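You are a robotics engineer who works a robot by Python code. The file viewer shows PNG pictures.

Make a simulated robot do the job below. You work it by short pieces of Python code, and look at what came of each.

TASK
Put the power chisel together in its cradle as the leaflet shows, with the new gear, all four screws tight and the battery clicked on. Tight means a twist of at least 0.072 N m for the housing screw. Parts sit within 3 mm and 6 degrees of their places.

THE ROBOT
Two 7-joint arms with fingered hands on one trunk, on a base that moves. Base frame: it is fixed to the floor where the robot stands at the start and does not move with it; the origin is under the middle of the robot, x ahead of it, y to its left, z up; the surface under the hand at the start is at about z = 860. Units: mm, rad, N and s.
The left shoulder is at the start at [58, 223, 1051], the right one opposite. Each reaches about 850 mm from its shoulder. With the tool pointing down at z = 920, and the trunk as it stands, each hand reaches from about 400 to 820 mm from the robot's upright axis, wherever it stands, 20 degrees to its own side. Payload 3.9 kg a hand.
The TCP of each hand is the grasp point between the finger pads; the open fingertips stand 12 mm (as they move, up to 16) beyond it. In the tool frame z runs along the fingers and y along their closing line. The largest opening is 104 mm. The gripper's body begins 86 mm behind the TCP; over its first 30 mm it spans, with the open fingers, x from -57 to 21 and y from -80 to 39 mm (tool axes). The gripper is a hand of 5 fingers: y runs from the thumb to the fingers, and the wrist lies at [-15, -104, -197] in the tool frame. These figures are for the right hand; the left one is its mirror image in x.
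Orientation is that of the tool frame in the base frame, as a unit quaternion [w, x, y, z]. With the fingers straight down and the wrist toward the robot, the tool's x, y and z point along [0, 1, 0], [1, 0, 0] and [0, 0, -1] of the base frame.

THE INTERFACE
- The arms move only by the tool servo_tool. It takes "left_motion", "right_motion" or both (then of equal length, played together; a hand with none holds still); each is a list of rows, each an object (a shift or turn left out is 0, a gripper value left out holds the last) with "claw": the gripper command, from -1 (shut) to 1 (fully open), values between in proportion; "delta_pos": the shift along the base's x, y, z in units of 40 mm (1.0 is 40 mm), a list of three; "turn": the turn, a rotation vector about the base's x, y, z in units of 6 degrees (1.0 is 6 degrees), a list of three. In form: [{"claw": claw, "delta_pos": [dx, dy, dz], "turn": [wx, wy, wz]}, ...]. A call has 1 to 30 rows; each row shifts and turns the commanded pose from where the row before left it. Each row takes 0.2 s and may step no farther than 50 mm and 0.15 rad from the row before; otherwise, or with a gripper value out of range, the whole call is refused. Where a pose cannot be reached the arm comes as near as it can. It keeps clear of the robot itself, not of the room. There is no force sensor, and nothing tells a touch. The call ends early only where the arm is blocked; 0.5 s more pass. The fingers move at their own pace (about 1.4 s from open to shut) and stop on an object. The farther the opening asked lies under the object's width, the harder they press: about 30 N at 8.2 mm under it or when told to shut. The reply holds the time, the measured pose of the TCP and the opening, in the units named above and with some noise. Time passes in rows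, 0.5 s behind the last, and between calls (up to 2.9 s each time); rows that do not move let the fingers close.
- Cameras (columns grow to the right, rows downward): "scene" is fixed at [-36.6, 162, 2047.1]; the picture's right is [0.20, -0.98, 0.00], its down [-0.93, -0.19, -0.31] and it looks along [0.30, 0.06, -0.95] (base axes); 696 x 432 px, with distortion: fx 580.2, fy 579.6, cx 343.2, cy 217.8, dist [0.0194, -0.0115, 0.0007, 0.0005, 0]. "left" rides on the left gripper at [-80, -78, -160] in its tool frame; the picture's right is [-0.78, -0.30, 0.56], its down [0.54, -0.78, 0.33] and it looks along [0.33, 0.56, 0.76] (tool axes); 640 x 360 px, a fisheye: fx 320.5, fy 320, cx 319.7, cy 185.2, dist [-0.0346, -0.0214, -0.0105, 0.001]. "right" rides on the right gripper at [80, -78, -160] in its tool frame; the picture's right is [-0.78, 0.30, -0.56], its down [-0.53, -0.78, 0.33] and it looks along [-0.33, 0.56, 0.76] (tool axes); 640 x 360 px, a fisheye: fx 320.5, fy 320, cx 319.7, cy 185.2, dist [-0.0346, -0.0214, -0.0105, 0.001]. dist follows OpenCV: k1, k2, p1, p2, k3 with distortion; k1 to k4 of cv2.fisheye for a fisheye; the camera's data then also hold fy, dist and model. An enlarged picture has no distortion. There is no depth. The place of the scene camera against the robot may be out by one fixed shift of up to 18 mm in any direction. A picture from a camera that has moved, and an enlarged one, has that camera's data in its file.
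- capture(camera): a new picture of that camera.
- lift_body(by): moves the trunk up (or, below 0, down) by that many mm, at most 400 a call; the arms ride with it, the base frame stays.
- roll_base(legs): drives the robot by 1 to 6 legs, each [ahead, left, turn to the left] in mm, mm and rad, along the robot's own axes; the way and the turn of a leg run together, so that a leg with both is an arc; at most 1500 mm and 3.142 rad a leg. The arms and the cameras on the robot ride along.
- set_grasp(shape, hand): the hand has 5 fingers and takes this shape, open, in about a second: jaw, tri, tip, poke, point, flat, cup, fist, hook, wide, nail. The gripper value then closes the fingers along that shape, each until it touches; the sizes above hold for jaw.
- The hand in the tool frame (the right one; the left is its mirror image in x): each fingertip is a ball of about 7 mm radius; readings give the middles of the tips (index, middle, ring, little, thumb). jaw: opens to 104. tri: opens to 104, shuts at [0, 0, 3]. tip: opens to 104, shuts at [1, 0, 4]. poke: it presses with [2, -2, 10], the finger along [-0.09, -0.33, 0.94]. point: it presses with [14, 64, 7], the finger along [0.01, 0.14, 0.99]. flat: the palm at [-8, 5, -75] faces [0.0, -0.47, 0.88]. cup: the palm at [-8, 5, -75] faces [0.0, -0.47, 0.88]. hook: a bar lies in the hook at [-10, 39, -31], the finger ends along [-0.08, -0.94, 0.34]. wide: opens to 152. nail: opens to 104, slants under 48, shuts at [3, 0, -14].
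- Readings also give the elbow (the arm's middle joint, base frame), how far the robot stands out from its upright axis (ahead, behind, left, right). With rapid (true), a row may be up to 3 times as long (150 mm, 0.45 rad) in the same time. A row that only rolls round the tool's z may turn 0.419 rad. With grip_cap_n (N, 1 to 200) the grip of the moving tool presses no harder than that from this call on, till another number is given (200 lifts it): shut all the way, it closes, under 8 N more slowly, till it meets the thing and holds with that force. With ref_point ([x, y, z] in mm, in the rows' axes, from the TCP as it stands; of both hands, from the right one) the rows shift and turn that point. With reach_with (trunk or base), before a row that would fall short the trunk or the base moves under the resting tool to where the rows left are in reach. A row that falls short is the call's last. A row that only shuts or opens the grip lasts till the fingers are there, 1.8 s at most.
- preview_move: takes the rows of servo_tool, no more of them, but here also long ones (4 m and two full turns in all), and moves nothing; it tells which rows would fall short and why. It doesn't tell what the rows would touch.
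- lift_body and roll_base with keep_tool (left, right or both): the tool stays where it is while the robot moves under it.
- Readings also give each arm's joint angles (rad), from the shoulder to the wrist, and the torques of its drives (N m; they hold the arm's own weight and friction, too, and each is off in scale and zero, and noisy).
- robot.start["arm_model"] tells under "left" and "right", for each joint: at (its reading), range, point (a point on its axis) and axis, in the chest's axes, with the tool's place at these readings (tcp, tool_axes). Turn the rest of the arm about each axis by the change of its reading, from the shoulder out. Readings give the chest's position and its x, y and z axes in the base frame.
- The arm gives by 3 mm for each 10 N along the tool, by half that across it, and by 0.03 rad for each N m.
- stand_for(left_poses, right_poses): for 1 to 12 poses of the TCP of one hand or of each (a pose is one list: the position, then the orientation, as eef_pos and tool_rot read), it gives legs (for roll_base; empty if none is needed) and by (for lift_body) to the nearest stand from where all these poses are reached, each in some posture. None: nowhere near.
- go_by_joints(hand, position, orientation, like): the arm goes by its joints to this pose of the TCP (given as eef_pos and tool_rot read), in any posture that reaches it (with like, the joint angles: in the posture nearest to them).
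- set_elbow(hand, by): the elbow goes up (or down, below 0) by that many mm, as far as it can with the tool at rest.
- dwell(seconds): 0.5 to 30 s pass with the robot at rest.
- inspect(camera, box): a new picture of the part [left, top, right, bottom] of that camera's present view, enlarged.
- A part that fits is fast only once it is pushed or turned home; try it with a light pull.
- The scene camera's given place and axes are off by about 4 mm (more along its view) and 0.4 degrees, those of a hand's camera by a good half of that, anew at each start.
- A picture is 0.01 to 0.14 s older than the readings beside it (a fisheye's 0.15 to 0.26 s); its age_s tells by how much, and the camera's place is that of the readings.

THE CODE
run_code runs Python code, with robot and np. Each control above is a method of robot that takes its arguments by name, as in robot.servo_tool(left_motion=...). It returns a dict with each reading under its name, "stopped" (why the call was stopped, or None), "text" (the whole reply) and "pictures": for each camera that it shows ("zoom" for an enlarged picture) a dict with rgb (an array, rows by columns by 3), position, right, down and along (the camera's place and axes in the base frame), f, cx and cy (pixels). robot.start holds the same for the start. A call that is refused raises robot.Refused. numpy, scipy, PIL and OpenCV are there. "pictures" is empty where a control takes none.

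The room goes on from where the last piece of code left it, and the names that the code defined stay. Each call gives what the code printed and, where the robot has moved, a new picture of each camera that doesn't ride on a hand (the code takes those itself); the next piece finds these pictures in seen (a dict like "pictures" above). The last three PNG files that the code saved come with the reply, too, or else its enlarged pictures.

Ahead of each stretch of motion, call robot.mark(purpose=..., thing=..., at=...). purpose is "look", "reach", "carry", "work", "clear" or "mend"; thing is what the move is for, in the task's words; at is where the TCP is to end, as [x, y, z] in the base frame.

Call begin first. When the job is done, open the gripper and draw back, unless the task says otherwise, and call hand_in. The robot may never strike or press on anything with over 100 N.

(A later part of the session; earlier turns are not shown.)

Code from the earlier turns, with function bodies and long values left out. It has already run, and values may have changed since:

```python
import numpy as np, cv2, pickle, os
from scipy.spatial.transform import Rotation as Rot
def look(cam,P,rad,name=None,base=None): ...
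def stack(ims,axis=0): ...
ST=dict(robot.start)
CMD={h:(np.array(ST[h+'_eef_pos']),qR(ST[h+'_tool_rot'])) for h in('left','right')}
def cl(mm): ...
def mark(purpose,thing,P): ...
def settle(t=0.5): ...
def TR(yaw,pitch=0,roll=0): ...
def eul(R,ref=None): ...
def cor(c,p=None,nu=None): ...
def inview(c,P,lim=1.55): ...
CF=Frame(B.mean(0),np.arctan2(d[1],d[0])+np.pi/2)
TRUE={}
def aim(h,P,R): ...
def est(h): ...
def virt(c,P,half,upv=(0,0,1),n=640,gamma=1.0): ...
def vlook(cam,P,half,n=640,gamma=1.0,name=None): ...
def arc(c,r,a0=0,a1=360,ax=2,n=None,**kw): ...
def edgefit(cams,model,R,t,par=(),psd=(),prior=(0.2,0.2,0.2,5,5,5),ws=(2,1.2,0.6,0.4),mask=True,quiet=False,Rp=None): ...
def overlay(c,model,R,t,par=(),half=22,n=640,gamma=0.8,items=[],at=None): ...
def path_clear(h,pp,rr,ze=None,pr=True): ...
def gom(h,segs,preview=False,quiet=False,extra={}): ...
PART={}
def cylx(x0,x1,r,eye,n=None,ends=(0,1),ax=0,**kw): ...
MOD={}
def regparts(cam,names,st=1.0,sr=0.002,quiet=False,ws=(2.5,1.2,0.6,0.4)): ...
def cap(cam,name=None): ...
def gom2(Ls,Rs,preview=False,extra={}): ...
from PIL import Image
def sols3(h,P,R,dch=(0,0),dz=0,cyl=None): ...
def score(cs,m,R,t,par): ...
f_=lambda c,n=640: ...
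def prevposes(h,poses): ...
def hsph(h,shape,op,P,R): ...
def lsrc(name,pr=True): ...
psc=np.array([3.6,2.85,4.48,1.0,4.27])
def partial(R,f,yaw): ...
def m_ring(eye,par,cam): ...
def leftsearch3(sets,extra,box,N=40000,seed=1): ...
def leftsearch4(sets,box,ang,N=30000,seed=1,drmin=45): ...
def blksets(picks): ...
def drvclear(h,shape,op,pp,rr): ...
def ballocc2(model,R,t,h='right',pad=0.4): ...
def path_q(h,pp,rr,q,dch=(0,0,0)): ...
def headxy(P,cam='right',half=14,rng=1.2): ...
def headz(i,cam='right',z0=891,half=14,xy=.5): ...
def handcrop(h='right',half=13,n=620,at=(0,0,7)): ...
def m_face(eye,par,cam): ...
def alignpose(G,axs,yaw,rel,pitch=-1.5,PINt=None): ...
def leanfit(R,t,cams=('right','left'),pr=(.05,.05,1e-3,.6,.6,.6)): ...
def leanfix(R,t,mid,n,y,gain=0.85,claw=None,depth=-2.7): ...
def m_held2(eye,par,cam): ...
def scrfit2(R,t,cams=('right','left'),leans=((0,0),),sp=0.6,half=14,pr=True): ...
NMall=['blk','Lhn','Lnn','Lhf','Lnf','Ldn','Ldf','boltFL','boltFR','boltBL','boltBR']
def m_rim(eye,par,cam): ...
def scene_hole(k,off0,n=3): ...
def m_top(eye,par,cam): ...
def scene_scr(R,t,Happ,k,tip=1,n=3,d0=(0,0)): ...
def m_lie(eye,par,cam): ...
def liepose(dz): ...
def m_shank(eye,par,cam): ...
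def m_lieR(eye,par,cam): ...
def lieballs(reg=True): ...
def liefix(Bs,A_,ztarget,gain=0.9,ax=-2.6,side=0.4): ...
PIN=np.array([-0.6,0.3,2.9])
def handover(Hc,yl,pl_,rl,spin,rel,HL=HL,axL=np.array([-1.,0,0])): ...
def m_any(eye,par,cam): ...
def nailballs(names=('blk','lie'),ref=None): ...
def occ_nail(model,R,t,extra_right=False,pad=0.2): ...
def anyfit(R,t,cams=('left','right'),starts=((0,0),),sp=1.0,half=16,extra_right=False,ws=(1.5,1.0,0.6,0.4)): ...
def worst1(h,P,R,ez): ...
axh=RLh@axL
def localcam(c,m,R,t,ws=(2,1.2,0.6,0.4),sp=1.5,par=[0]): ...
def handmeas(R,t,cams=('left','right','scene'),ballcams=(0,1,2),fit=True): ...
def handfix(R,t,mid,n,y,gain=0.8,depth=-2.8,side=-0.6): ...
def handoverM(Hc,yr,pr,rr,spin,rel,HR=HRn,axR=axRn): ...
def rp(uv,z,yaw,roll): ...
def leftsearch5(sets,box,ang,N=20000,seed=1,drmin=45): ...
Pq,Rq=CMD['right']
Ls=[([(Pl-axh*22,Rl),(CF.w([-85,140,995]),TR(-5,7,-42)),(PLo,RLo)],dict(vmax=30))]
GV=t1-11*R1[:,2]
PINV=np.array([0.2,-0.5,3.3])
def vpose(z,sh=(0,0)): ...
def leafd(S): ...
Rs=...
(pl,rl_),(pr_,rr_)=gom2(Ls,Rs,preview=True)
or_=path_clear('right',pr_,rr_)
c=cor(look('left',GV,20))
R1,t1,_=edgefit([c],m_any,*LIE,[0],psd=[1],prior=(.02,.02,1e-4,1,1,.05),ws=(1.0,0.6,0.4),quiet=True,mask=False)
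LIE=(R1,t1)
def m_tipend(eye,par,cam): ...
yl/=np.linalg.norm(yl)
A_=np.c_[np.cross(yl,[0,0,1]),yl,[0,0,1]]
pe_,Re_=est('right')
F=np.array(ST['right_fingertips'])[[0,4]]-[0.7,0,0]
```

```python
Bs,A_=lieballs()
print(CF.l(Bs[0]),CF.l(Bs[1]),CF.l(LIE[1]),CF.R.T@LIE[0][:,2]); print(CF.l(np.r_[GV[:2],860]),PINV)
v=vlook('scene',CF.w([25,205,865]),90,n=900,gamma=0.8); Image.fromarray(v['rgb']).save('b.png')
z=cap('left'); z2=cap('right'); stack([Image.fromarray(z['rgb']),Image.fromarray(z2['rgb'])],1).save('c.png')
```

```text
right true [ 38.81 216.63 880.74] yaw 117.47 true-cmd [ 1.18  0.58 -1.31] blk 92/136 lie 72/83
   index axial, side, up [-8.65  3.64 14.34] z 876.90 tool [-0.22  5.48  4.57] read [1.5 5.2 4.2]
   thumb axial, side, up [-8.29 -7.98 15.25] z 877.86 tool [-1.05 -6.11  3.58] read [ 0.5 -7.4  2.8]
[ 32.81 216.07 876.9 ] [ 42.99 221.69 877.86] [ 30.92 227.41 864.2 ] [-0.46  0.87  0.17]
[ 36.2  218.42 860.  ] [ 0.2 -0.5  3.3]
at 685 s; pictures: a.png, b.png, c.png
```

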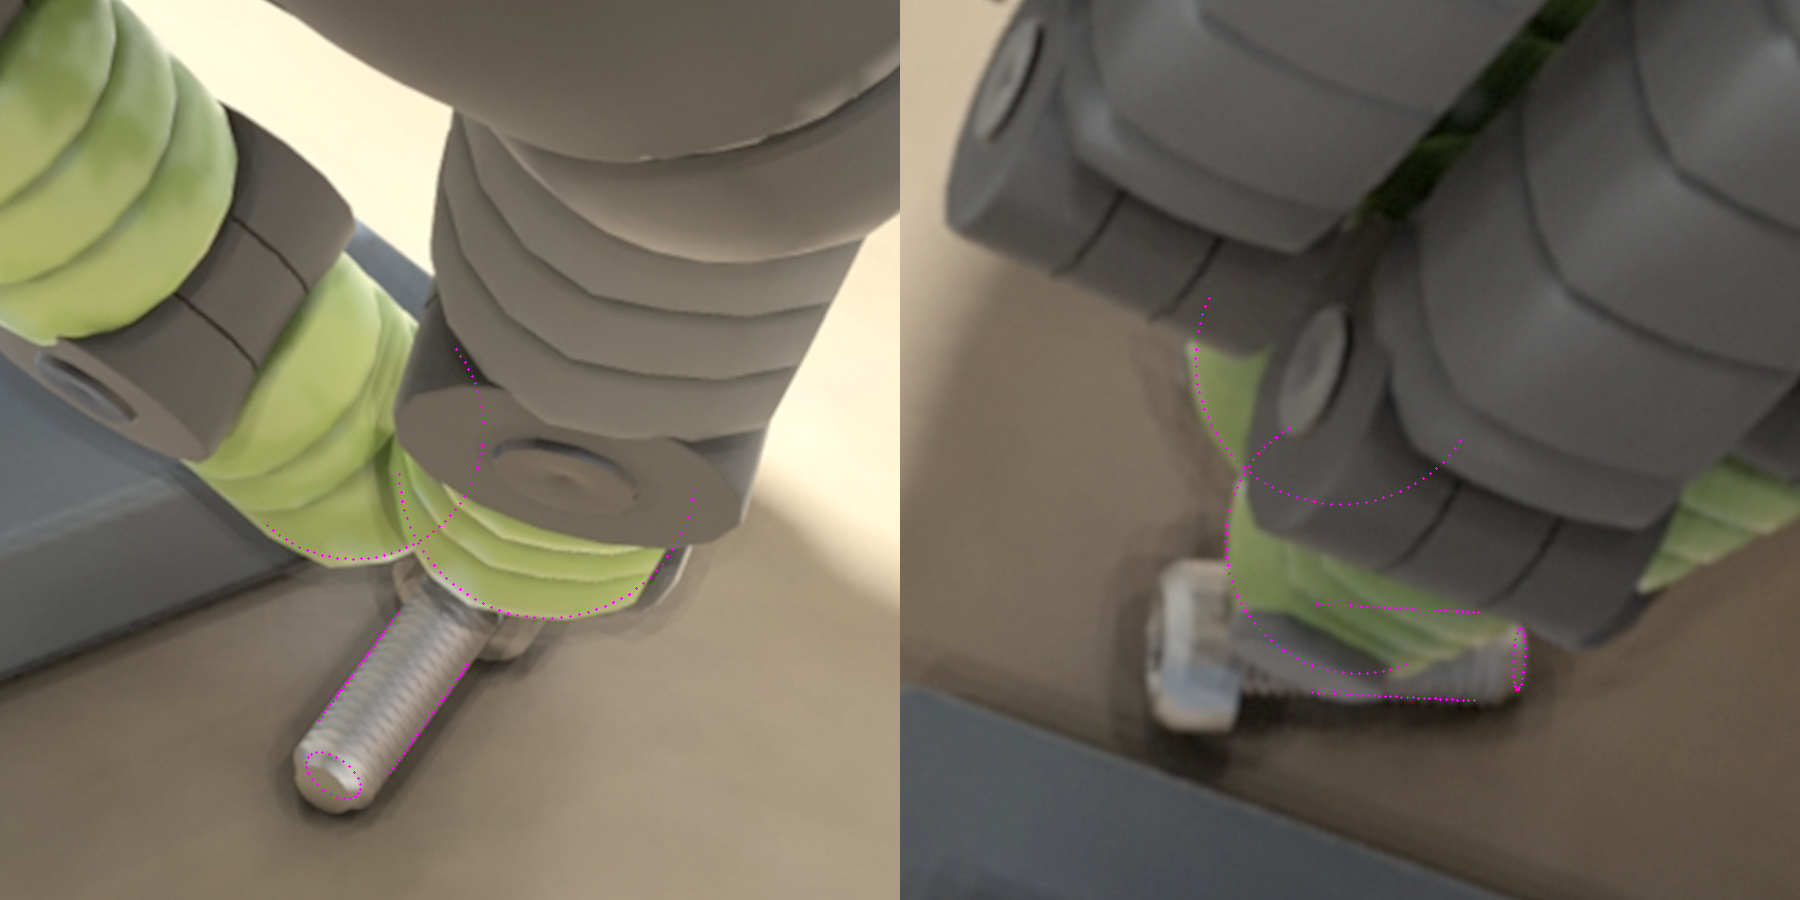

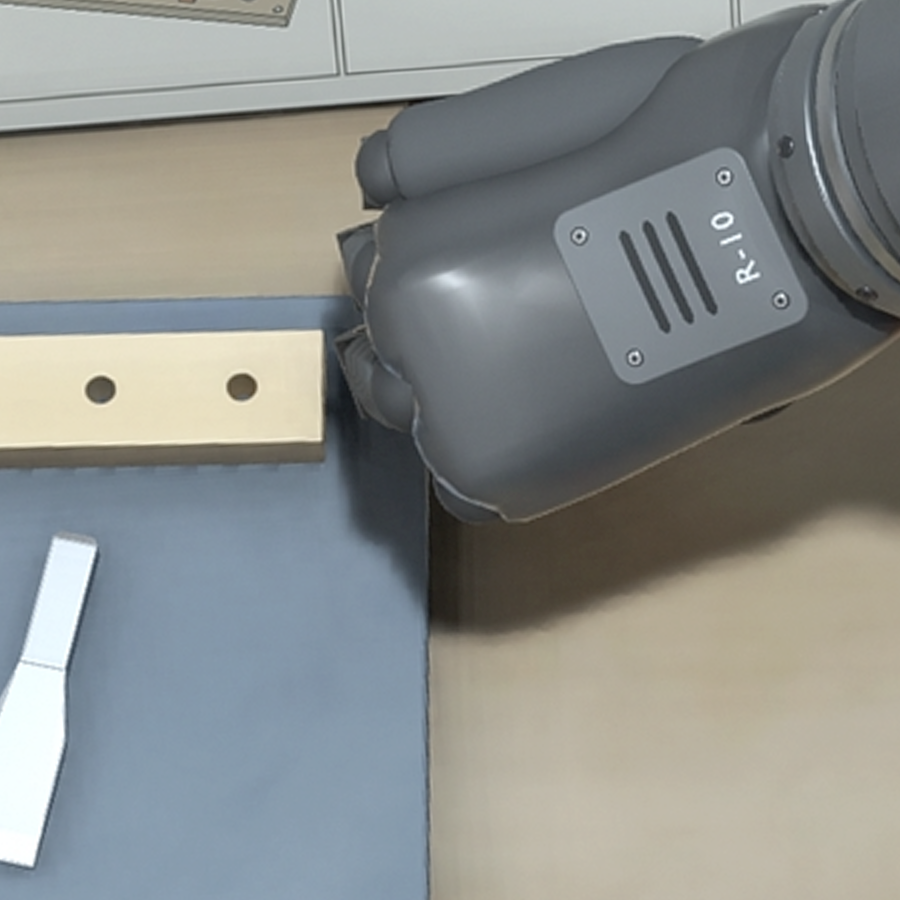

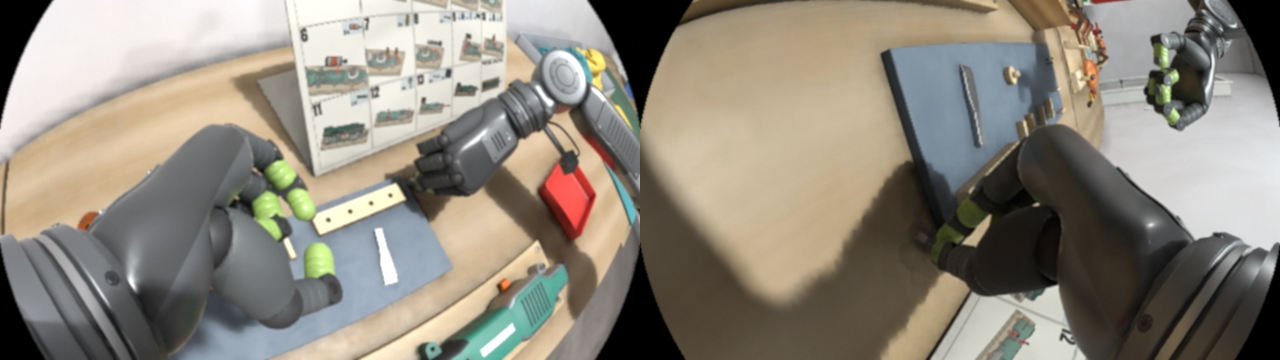

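```python
pc,Rc=CMD['right']; print(CF.l(pc),CF.l(ST['right_eef_pos']) if 'right_eef_pos' in ST else list(ST.keys()))
P1=pc+2.0*A_[:,1]*np.array([1,1,0])+np.array([0,0,-3.0])-1.0*A_[:,0]*np.array([1,1,0]); P2=P1+[0,0,-5.6]
mark('mend','housing screw',P2)
gom('right',[([(P1,Rc)],dict(n=2)),([(P2,Rc)],dict(n=3,ease=False))]); settle()
Bs,A_=lieballs(reg=False); print(CF.l(Bs[0]),CF.l(Bs[1]))
```

```text
[ 37.63 216.05 882.04] [ 34.97 217.56 883.1 ]
right t 686.7 uvz [ 36.2  215.56 872.1 ] yaw 117.40 err [-0.13  1.32 -1.34] [ 0.07 -0.03 -0.1 ] open 0.0 tip stopped None
   q [ 1.04  0.25 -0.97  0.74  1.68 -1.19 -2.02] tau [17.01  1.36  4.65  2.94  0.7   0.11  0.12] elbow [ 262.  -87. 1096.]
   tips [[1.9, 4.5, 4.3], [-8.6, -3.3, -52.9], [-24.3, -6.0, -60.2], [-36.1, -6.6, -66.9], [-0.1, -5.0, 3.5]]
   index axial, side, up [-13.3    5.03   7.42] z 869.31 tool [1.5  4.88 2.55] read [1.9 4.5 4.3]
   thumb axial, side, up [-10.6   -5.78   8.54] z 870.86 tool [-1.61 -5.88  2.09] read [-0.1 -5.   3.5]
[ 33.2  212.38 869.31] [ 41.59 219.63 870.86]
at 687 s; pictures: scene, a.png
```

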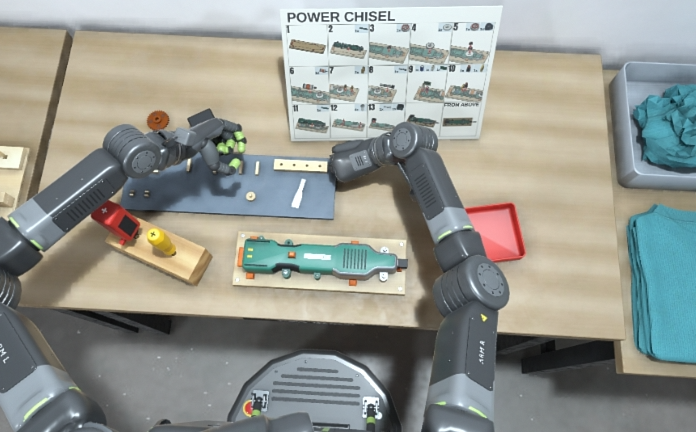

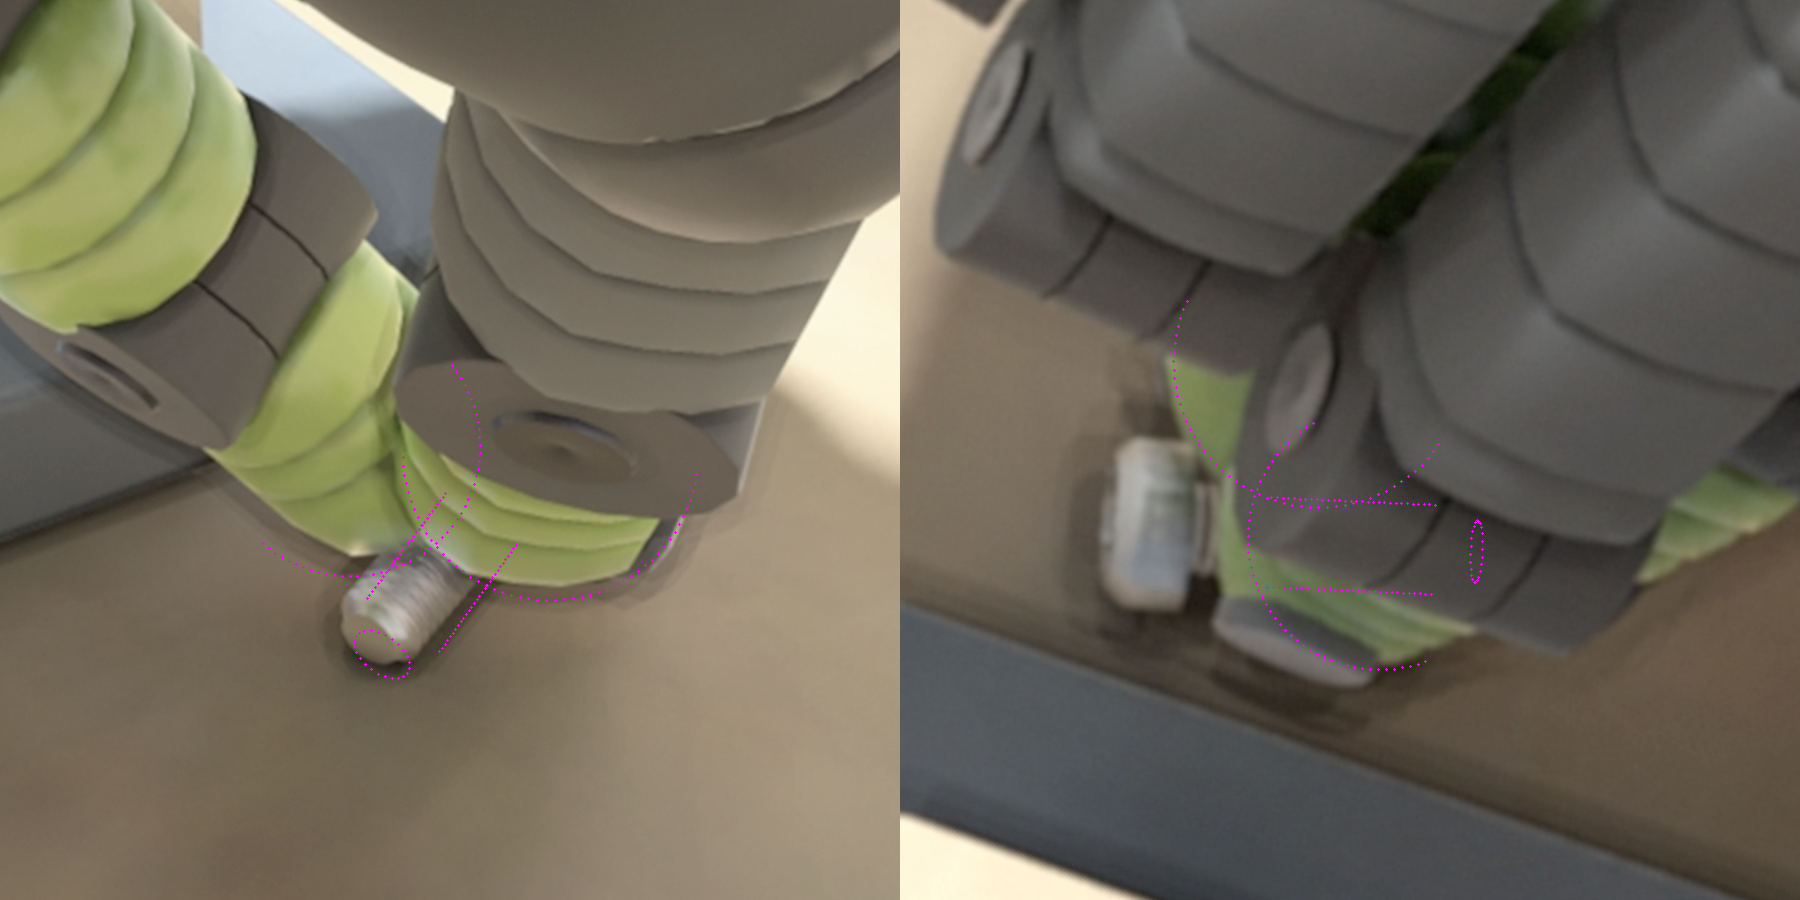

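```python
pc,Rc=CMD['right']; DD=CF.R@np.array([1,-0.1,0]); P1=pc+[0,0,-1.8]; P2=P1+10*DD
mark('mend','housing screw',P1+26*DD)
gom('right',[([(P1,Rc)],dict(n=1)),([(P2,Rc)],dict(n=4,ease=False))]); settle()
ims=[]
pe_,Re_=est('right'); Pm=pe_+Re_@PIN
for c in('right','left'):
    v=virt(cor(look(c,Pm,30)),Pm,26,n=900,gamma=0.7); ims.append(Image.fromarray(v['rgb']))
stack(ims,1).save('a.png')
```

```text
right t 688.9 uvz [ 45.45 214.54 874.  ] yaw 117.32 err [-0.88  1.3   2.36] [ 0.04  0.1  -0.18] open 0.0 tip stopped None
   q [ 1.05  0.28 -1.01  0.76  1.73 -1.18 -2.04] tau [13.31  2.55  2.84  2.04 -0.03 -0.01  0.18] elbow [ 275.  -88. 1100.]
   tips [[2.6, 3.5, 3.7], [-8.6, -3.3, -52.9], [-24.3, -6.0, -60.2], [-36.1, -6.6, -66.9], [-0.2, -5.3, 2.5]]
at 689 s; pictures: scene, a.png
```

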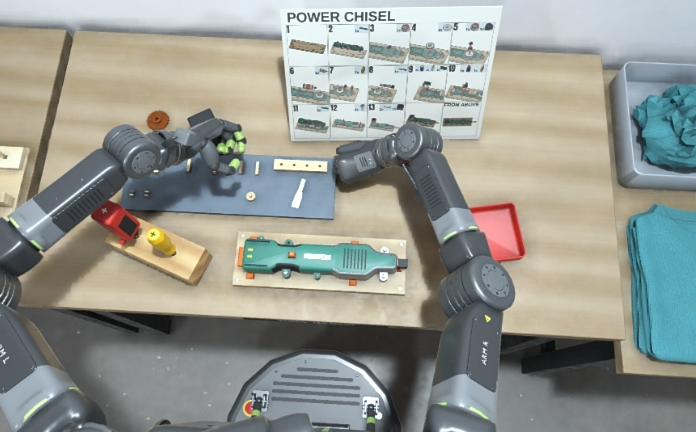

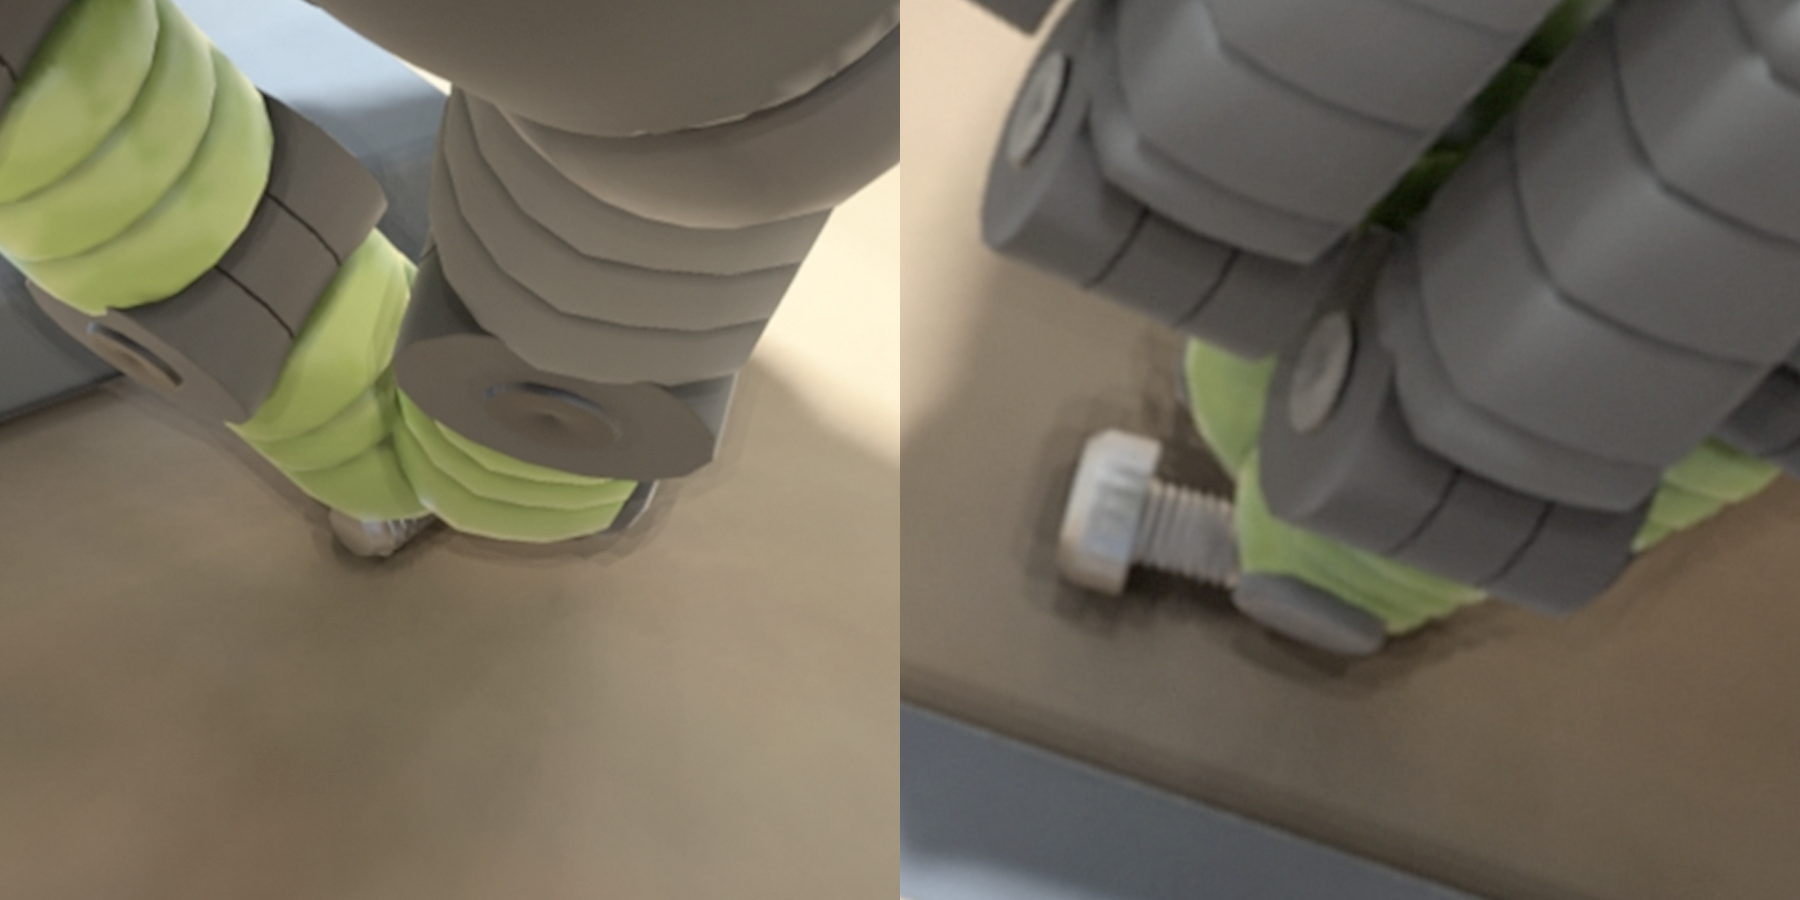

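```python
for n in ['edgefit','occ_nail','regparts','leafd','virt']:
    try: _=lsrc(n)
    except Exception as e: print(n,e)
```

```text
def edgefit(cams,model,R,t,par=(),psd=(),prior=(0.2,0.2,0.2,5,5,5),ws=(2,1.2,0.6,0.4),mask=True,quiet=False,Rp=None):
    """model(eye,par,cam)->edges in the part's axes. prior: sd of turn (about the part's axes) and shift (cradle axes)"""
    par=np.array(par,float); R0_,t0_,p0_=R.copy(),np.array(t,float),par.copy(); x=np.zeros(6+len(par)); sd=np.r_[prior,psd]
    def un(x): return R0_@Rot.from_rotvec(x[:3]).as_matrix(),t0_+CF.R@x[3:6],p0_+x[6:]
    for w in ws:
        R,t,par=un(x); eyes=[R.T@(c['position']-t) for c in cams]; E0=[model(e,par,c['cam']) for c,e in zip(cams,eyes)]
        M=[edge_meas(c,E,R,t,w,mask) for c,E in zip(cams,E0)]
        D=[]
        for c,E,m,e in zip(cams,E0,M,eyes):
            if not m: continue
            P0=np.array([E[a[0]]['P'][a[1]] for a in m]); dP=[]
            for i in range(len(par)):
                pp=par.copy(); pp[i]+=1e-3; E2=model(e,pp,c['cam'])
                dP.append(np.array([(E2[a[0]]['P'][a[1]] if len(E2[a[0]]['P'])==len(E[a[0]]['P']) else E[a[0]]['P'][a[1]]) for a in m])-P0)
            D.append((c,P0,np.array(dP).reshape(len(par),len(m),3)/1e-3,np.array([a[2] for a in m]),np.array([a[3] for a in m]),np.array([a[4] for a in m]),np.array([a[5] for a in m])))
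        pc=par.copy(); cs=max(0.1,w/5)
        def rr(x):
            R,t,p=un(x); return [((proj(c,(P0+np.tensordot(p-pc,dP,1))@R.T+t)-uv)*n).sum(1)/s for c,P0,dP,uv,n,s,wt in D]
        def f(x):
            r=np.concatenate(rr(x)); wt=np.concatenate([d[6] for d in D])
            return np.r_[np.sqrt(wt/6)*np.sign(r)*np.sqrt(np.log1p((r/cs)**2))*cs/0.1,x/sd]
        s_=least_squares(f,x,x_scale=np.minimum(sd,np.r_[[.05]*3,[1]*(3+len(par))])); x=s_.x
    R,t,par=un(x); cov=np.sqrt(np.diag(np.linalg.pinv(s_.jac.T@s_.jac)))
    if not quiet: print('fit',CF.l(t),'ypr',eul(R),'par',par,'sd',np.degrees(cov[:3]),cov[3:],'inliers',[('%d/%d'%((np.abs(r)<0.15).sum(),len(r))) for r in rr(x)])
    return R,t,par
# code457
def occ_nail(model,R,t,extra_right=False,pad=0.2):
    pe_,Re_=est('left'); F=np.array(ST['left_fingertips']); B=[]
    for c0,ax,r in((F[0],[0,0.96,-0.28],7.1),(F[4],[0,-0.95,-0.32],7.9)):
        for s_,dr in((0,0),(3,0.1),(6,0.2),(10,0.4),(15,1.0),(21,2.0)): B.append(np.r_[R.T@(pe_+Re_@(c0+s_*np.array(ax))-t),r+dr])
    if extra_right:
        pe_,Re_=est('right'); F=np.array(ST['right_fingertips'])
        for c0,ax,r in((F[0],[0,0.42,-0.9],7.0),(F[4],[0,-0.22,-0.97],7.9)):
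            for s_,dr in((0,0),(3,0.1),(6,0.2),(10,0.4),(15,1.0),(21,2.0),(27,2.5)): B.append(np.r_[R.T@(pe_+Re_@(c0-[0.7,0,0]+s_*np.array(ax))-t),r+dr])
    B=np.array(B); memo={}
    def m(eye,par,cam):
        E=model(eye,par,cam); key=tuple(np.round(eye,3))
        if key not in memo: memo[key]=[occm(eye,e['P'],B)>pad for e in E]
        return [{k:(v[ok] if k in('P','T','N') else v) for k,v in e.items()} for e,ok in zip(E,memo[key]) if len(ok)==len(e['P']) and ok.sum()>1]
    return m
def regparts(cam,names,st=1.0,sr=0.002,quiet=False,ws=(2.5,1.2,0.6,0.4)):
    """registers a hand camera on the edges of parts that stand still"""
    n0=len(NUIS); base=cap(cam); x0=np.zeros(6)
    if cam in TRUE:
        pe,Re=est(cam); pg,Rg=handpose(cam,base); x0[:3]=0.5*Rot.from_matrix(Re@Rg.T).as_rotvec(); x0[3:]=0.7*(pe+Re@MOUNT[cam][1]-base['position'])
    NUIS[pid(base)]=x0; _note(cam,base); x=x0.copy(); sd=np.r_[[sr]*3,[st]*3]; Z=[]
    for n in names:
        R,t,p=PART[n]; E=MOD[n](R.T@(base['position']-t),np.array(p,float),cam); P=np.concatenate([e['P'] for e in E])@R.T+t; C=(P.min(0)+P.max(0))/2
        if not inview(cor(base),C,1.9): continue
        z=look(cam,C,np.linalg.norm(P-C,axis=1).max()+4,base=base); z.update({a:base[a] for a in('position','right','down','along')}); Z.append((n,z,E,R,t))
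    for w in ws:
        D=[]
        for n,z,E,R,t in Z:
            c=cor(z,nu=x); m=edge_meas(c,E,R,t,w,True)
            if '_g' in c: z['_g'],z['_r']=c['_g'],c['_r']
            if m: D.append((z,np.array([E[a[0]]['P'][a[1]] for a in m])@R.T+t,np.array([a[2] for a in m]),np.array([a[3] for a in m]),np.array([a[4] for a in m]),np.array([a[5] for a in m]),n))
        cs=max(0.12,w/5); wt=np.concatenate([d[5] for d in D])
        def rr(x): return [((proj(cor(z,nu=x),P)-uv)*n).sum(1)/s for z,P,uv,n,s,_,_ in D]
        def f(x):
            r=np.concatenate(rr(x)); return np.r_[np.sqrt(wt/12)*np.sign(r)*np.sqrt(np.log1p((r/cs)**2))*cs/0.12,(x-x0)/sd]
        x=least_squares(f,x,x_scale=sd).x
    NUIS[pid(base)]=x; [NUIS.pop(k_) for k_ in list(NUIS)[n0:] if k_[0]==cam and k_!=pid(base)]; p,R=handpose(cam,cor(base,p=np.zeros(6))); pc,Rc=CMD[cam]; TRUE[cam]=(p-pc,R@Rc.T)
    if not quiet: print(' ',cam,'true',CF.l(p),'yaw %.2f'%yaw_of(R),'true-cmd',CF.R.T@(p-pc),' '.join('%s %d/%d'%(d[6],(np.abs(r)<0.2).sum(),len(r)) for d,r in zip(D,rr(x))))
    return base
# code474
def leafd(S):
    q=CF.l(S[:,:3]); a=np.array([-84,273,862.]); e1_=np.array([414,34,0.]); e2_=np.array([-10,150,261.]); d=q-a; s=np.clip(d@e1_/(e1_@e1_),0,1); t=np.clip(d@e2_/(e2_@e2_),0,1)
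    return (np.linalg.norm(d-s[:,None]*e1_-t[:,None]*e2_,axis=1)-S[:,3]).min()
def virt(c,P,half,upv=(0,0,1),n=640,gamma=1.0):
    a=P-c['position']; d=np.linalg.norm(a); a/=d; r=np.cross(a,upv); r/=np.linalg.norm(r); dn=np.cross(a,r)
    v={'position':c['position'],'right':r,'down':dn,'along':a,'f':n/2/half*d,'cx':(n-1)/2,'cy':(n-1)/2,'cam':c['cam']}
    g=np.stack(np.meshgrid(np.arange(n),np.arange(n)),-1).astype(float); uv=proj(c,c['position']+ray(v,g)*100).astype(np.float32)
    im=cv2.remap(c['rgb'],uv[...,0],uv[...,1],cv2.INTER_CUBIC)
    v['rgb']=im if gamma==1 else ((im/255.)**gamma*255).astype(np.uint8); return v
at 689 s; pictures: none, as the robot has not moved
```

```python
regparts('right',['blk']); regparts('left',['blk'],quiet=True)
def lie_from(uv,ang):
    ax=CF.R@np.array([np.cos(np.radians(ang))*0.985,np.sin(np.radians(ang))*0.985,0.17]); ax/=np.linalg.norm(ax); y=np.cross([0,0,1],ax); y/=np.linalg.norm(y); x=np.cross(y,ax)
    return np.c_[x,y,ax],CF.w([uv[0],uv[1],864.2])
def liefit(R,t,cams=('left','right'),das=(0,),ws=(2,1.2,0.6,0.4),sp=2.0,half=20):
    C=t-8*R[:,2]; cs=[cor(look(c,C,half*1.25)) for c in cams]; best=None
    for da in das:
        Rz=Rot.from_rotvec([0,0,np.radians(da)]).as_matrix(); R_=Rz@R; m=occ_nail(m_any,R_,t,True)
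        Ra,ta,_=edgefit(cs,m,R_,t,[0],psd=[1],prior=(.15,.01,1e-4,sp,sp,0.5),ws=ws,quiet=True); sc=score(cs,m,Ra,ta,[0])
        if best is None or sc>best[0]: best=(sc,Ra,ta,m)
    sc,Ra,ta,m=best; ax=CF.R.T@Ra[:,2]; print('  head',CF.l(ta),'axis',ax,'angle %.1f score %.0f'%(np.degrees(np.arctan2(ax[1],ax[0])),sc))
    stack([overlay(c,m,Ra,ta,[0],half=half,n=900,at=C,gamma=0.7) for c in cs],1).save('a.png'); return Ra,ta
print(psc)
L2=liefit(*lie_from((39.5,230.5),110),das=(-8,0,8))
pe_,Re_=est('right'); F=np.array(ST['right_fingertips']); print(CF.l(pe_+Re_@F[0]),CF.l(pe_+Re_@F[4]))
```

```text
right true [ 47.   213.45 871.22] yaw 117.45 true-cmd [ 0.67  0.21 -0.42] blk 18/55
[3.6  2.85 4.48 1.   4.27]
  head [ 39.54 230.04 864.98] axis [-0.18  0.97  0.16] angle 100.4 score 70
[ 44.08 211.22 866.83] [ 51.04 217.04 868.95]
at 689 s; pictures: a.png
```

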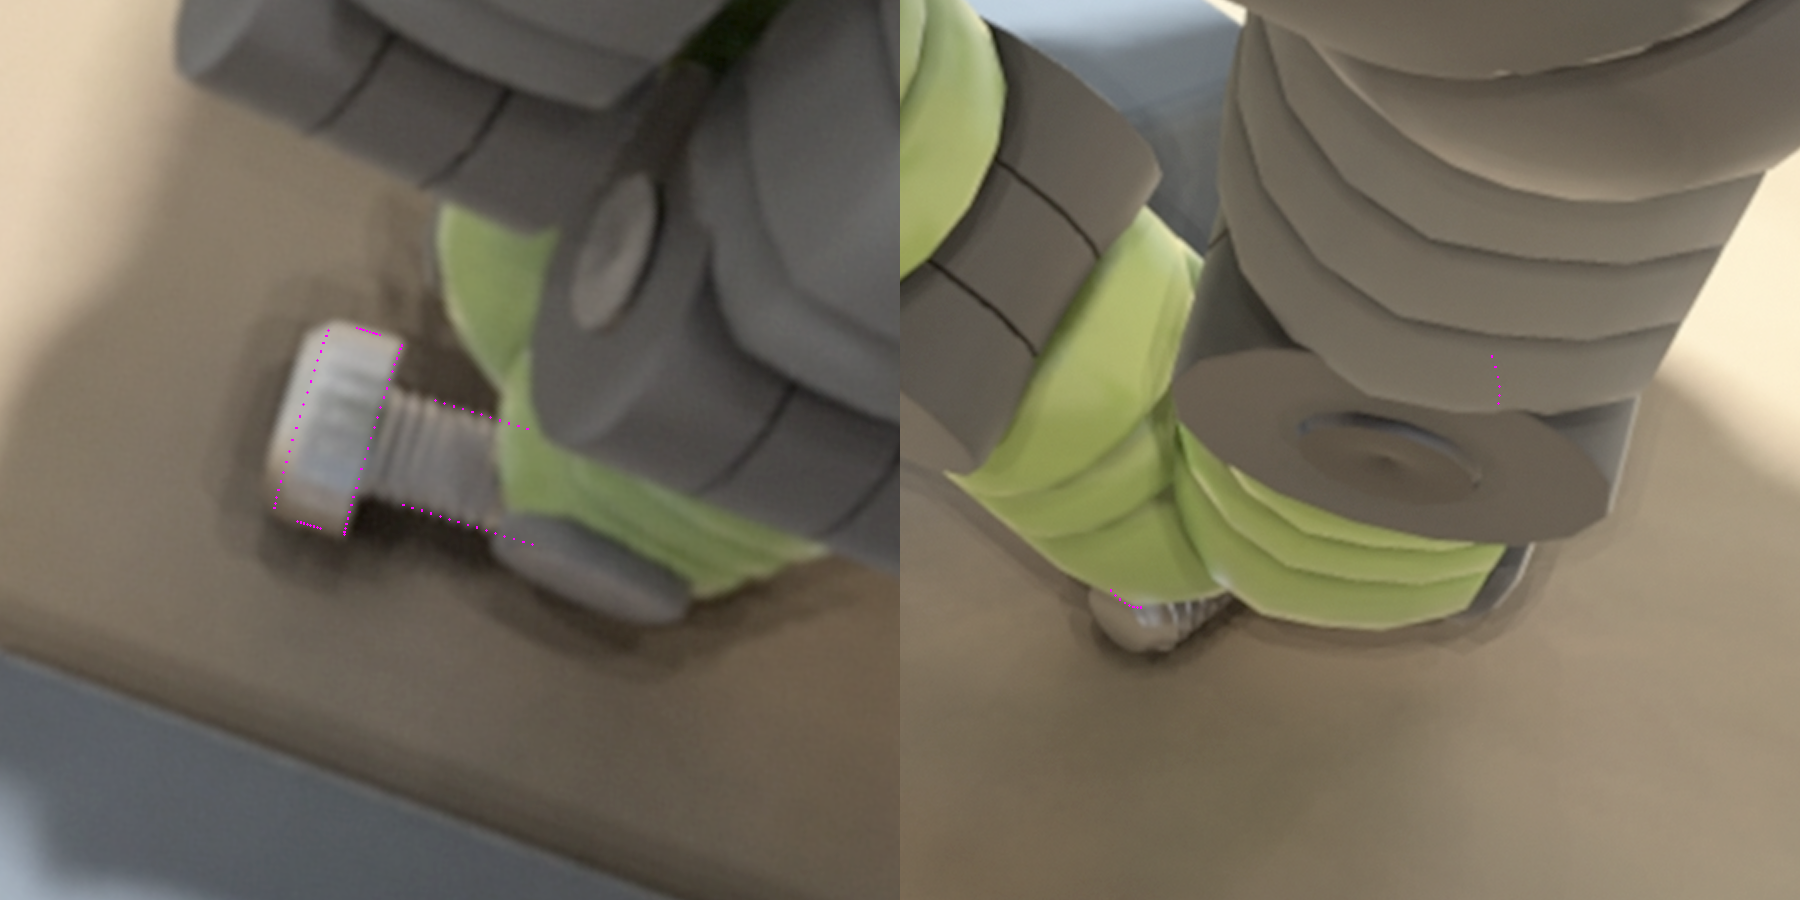

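```python
pc,Rc=CMD['right']; LIE=L2
hc=CF.l(LIE[1]-2.65*LIE[0][:,2]); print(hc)
P3,R3=aim('right',*rp((hc[0]+5.5,hc[1]+0.5),879.5,100,-27))
mark('mend','housing screw',P3)
segs=[([(pc+[0,0,5],Rc)],dict(n=3,ease=False)),([(pc+[0,0,11],Rc)],dict(n=2,ease=False)),([(P3,R3)],dict(n=5,claw=cl(15)))]
pp,rr=gom('right',segs,preview=True)
S=hsph('right',P3,R3) if False else None
_=lsrc('hsph'); _=lsrc('segrows'); _=lsrc('cl')
```

```text
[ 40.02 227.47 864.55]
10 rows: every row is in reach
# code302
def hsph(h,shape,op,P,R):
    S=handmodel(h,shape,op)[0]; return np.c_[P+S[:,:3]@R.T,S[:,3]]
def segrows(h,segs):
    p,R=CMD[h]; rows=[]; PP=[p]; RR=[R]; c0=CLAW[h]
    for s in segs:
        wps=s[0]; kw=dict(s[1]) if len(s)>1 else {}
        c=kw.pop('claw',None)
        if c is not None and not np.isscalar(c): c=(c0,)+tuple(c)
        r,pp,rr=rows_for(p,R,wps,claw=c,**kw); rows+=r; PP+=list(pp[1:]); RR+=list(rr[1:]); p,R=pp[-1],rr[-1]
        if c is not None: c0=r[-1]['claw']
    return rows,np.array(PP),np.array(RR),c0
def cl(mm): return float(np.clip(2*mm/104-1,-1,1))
at 689 s; pictures: scene
```

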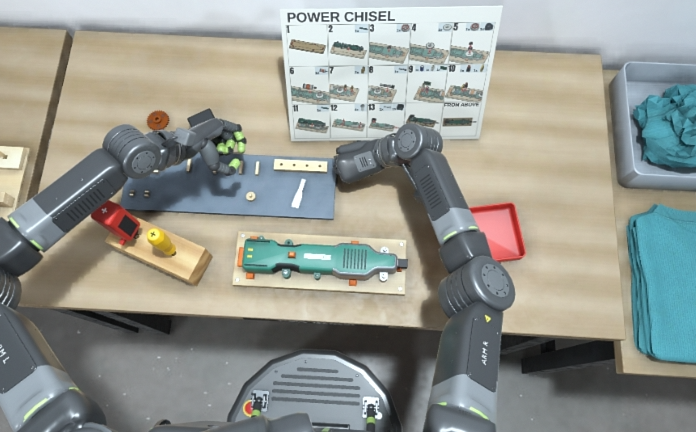

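```python
print(CF.l(PART['blk'][1]),PART['blk'][2],eul(PART['blk'][0]))
def blkd(S):
    Rb,tb,pb=PART['blk']; q=(S[:,:3]-tb)@Rb; return q
for yaw in (100,80,60,30,0,-30,-55):
    for uv in ((45.5,228),(60,200),(70,170),(80,140)):
        P,R=rp(uv,867,yaw,-27); S=hsph('right','tip',15,P,R); q=CF.l(S[:,:3])
        # block: u -75..6?, mat
        dm=np.linalg.norm(np.maximum(np.c_[q[:,0]-21,np.zeros(len(q)),q[:,2]-869.7],0),axis=1)-S[:,3]
        print(yaw,uv,'leaf %.0f mat %.1f'%(leafd(S),dm.min()),end=' | ')
    print()
_=lsrc('prevposes'); _=lsrc('sols3'); _=lsrc('bestm'); _=lsrc('path_q')
```

```text
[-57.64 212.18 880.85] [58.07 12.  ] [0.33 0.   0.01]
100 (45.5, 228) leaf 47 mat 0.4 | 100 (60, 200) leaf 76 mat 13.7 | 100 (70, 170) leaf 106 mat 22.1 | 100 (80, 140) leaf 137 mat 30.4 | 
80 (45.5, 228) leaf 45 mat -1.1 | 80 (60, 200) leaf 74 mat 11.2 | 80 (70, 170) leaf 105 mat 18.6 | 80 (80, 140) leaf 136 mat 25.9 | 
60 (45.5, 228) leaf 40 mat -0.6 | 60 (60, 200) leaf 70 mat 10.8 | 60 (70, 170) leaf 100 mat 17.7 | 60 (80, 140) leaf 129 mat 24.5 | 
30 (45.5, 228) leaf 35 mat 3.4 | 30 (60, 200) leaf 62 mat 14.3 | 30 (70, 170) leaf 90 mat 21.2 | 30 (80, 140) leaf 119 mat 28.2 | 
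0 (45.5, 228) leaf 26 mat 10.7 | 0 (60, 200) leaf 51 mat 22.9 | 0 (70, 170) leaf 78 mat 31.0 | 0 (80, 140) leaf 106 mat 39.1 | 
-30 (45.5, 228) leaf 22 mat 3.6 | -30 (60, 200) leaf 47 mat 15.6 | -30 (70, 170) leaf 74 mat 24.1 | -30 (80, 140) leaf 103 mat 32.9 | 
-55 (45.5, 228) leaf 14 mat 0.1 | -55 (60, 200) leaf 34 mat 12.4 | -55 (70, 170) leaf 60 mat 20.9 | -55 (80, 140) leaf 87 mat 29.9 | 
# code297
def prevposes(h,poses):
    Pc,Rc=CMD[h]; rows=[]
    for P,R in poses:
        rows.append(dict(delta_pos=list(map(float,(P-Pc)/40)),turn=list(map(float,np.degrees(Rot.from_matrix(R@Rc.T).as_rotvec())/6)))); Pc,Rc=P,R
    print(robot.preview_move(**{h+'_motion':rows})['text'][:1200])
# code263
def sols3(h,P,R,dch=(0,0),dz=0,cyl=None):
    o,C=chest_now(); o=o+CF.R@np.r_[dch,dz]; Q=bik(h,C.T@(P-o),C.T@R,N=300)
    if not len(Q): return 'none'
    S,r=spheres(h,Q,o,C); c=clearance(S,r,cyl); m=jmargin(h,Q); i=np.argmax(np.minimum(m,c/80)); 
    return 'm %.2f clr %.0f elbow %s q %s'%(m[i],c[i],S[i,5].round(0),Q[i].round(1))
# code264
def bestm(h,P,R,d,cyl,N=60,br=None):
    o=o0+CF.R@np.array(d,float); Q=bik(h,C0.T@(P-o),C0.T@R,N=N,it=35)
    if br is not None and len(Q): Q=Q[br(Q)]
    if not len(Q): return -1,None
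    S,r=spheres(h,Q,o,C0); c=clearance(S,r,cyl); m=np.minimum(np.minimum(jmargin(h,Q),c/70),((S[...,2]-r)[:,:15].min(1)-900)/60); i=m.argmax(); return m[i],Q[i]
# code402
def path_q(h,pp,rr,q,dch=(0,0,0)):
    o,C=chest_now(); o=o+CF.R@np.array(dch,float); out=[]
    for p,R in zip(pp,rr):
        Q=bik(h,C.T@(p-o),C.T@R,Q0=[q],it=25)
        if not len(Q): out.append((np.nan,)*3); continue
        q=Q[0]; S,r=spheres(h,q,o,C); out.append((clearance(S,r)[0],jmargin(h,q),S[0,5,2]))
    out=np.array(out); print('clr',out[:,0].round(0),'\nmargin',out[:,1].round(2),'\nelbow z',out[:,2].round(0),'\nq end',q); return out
at 689 s; pictures: none, as the robot has not moved
```

```python
poses=[rp((45.5,228),875,100,-27)]+[rp((45.5+25*s,228-65*s),872,100-160*s,-27) for s in np.linspace(0.1,1,10)]
prevposes('right',poses)
qs=np.array(ST['right_joints']) if 'right_joints' in ST else None; print([k for k in ST if 'right' in k])
for yaw in (0,-20,-40,-60):
    for roll in (0,-27):
        print(yaw,roll,sols3('right',*rp((70,165),868,yaw,roll)))
```

```text
right hand would fall short: row 11 (row 11: joint 2 at its end (1 is at the shoulder); short by 1.0 mm and 0.07 rad; the last pose is in reach with the trunk moved by -150.0 mm; with reach_with the robot looks for a place from which the rows are in reach)
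right fingertips at the last pose, as now bent (base frame): [[398.0, 228.0, 870.0], [406.0, 244.0, 926.0], [395.0, 240.0, 939.0], [389.0, 237.0, 950.0], [392.0, 234.0, 873.0]]
['right_eef_pos', 'right_tool_rot', 'right_opening', 'right_shape', 'right_fingertips', 'right_joint angles', 'right_joint torques', 'right_elbow', "right joints allow a turn about the tool's z of"]
0 0 m 0.89 clr 74 elbow [ 338.  -94. 1136.] q [ 1.2  0.5 -1.6  1.5  0.6 -1.1  1.3]
0 -27 m 0.59 clr 73 elbow [ 246.  -54. 1174.] q [ 1.4  0.2 -1.9  1.4  0.6 -1.4  1.3]
-20 0 m 0.72 clr 80 elbow [ 302.  -69. 1167.] q [ 1.3  0.4 -1.8  1.5  0.6 -1.3  1.8]
-20 -27 m 0.45 clr 73 elbow [ 199.  -52. 1172.] q [ 1.4  0.  -1.9  1.1  0.8 -1.6  1.5]
-40 0 m 0.59 clr 90 elbow [ 254.  -51. 1197.] q [ 1.4  0.2 -2.   1.4 -2.3  1.4 -1.1]
-40 -27 m 0.30 clr 76 elbow [ 150.  -62. 1152.] q [ 1.3 -0.1 -1.8  0.8 -2.3  1.7 -1.6]
-60 0 m 0.49 clr 101 elbow [ 212.  -46. 1201.] q [ 1.4  0.1 -2.   1.2  1.1 -1.5  2.3]
-60 -27 none
at 689 s; pictures: scene
```

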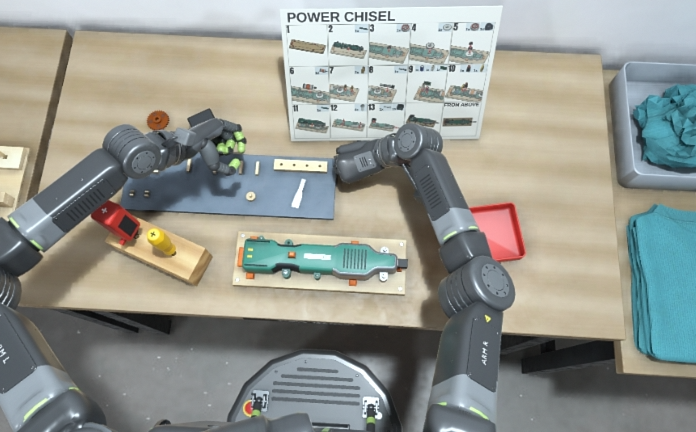

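```python
gom('right',segs,extra={'grip_cap_n':12}); settle()
regparts('right',['blk']); regparts('left',['blk'],quiet=True)
L3=liefit(*LIE,das=(-6,0,6))
```

```text
right t 691.7 uvz [ 46.17 227.37 883.  ] yaw 100.16 err [0.65 1.37 0.77] [-0.   -0.18  0.11] open 16.3 tip stopped None
   q [ 1.    0.36 -1.04  0.99  1.58 -0.95 -1.61] tau [16.11  2.39  5.26  3.49  0.51  0.52  0.17] elbow [ 302. -103. 1093.]
   tips [[1.4, 14.2, 4.4], [-9.2, -2.9, -47.1], [-25.0, -6.7, -54.8], [-35.5, -8.9, -61.7], [-0.6, -15.6, 3.0]]
  right true [ 46.4  227.55 880.24] yaw 100.15 true-cmd [ 0.88  1.55 -1.98] blk 239/253
  head [ 43.96 230.55 864.29] axis [-0.15  0.98  0.16] angle 98.6 score 125
at 692 s; pictures: scene, a.png
```

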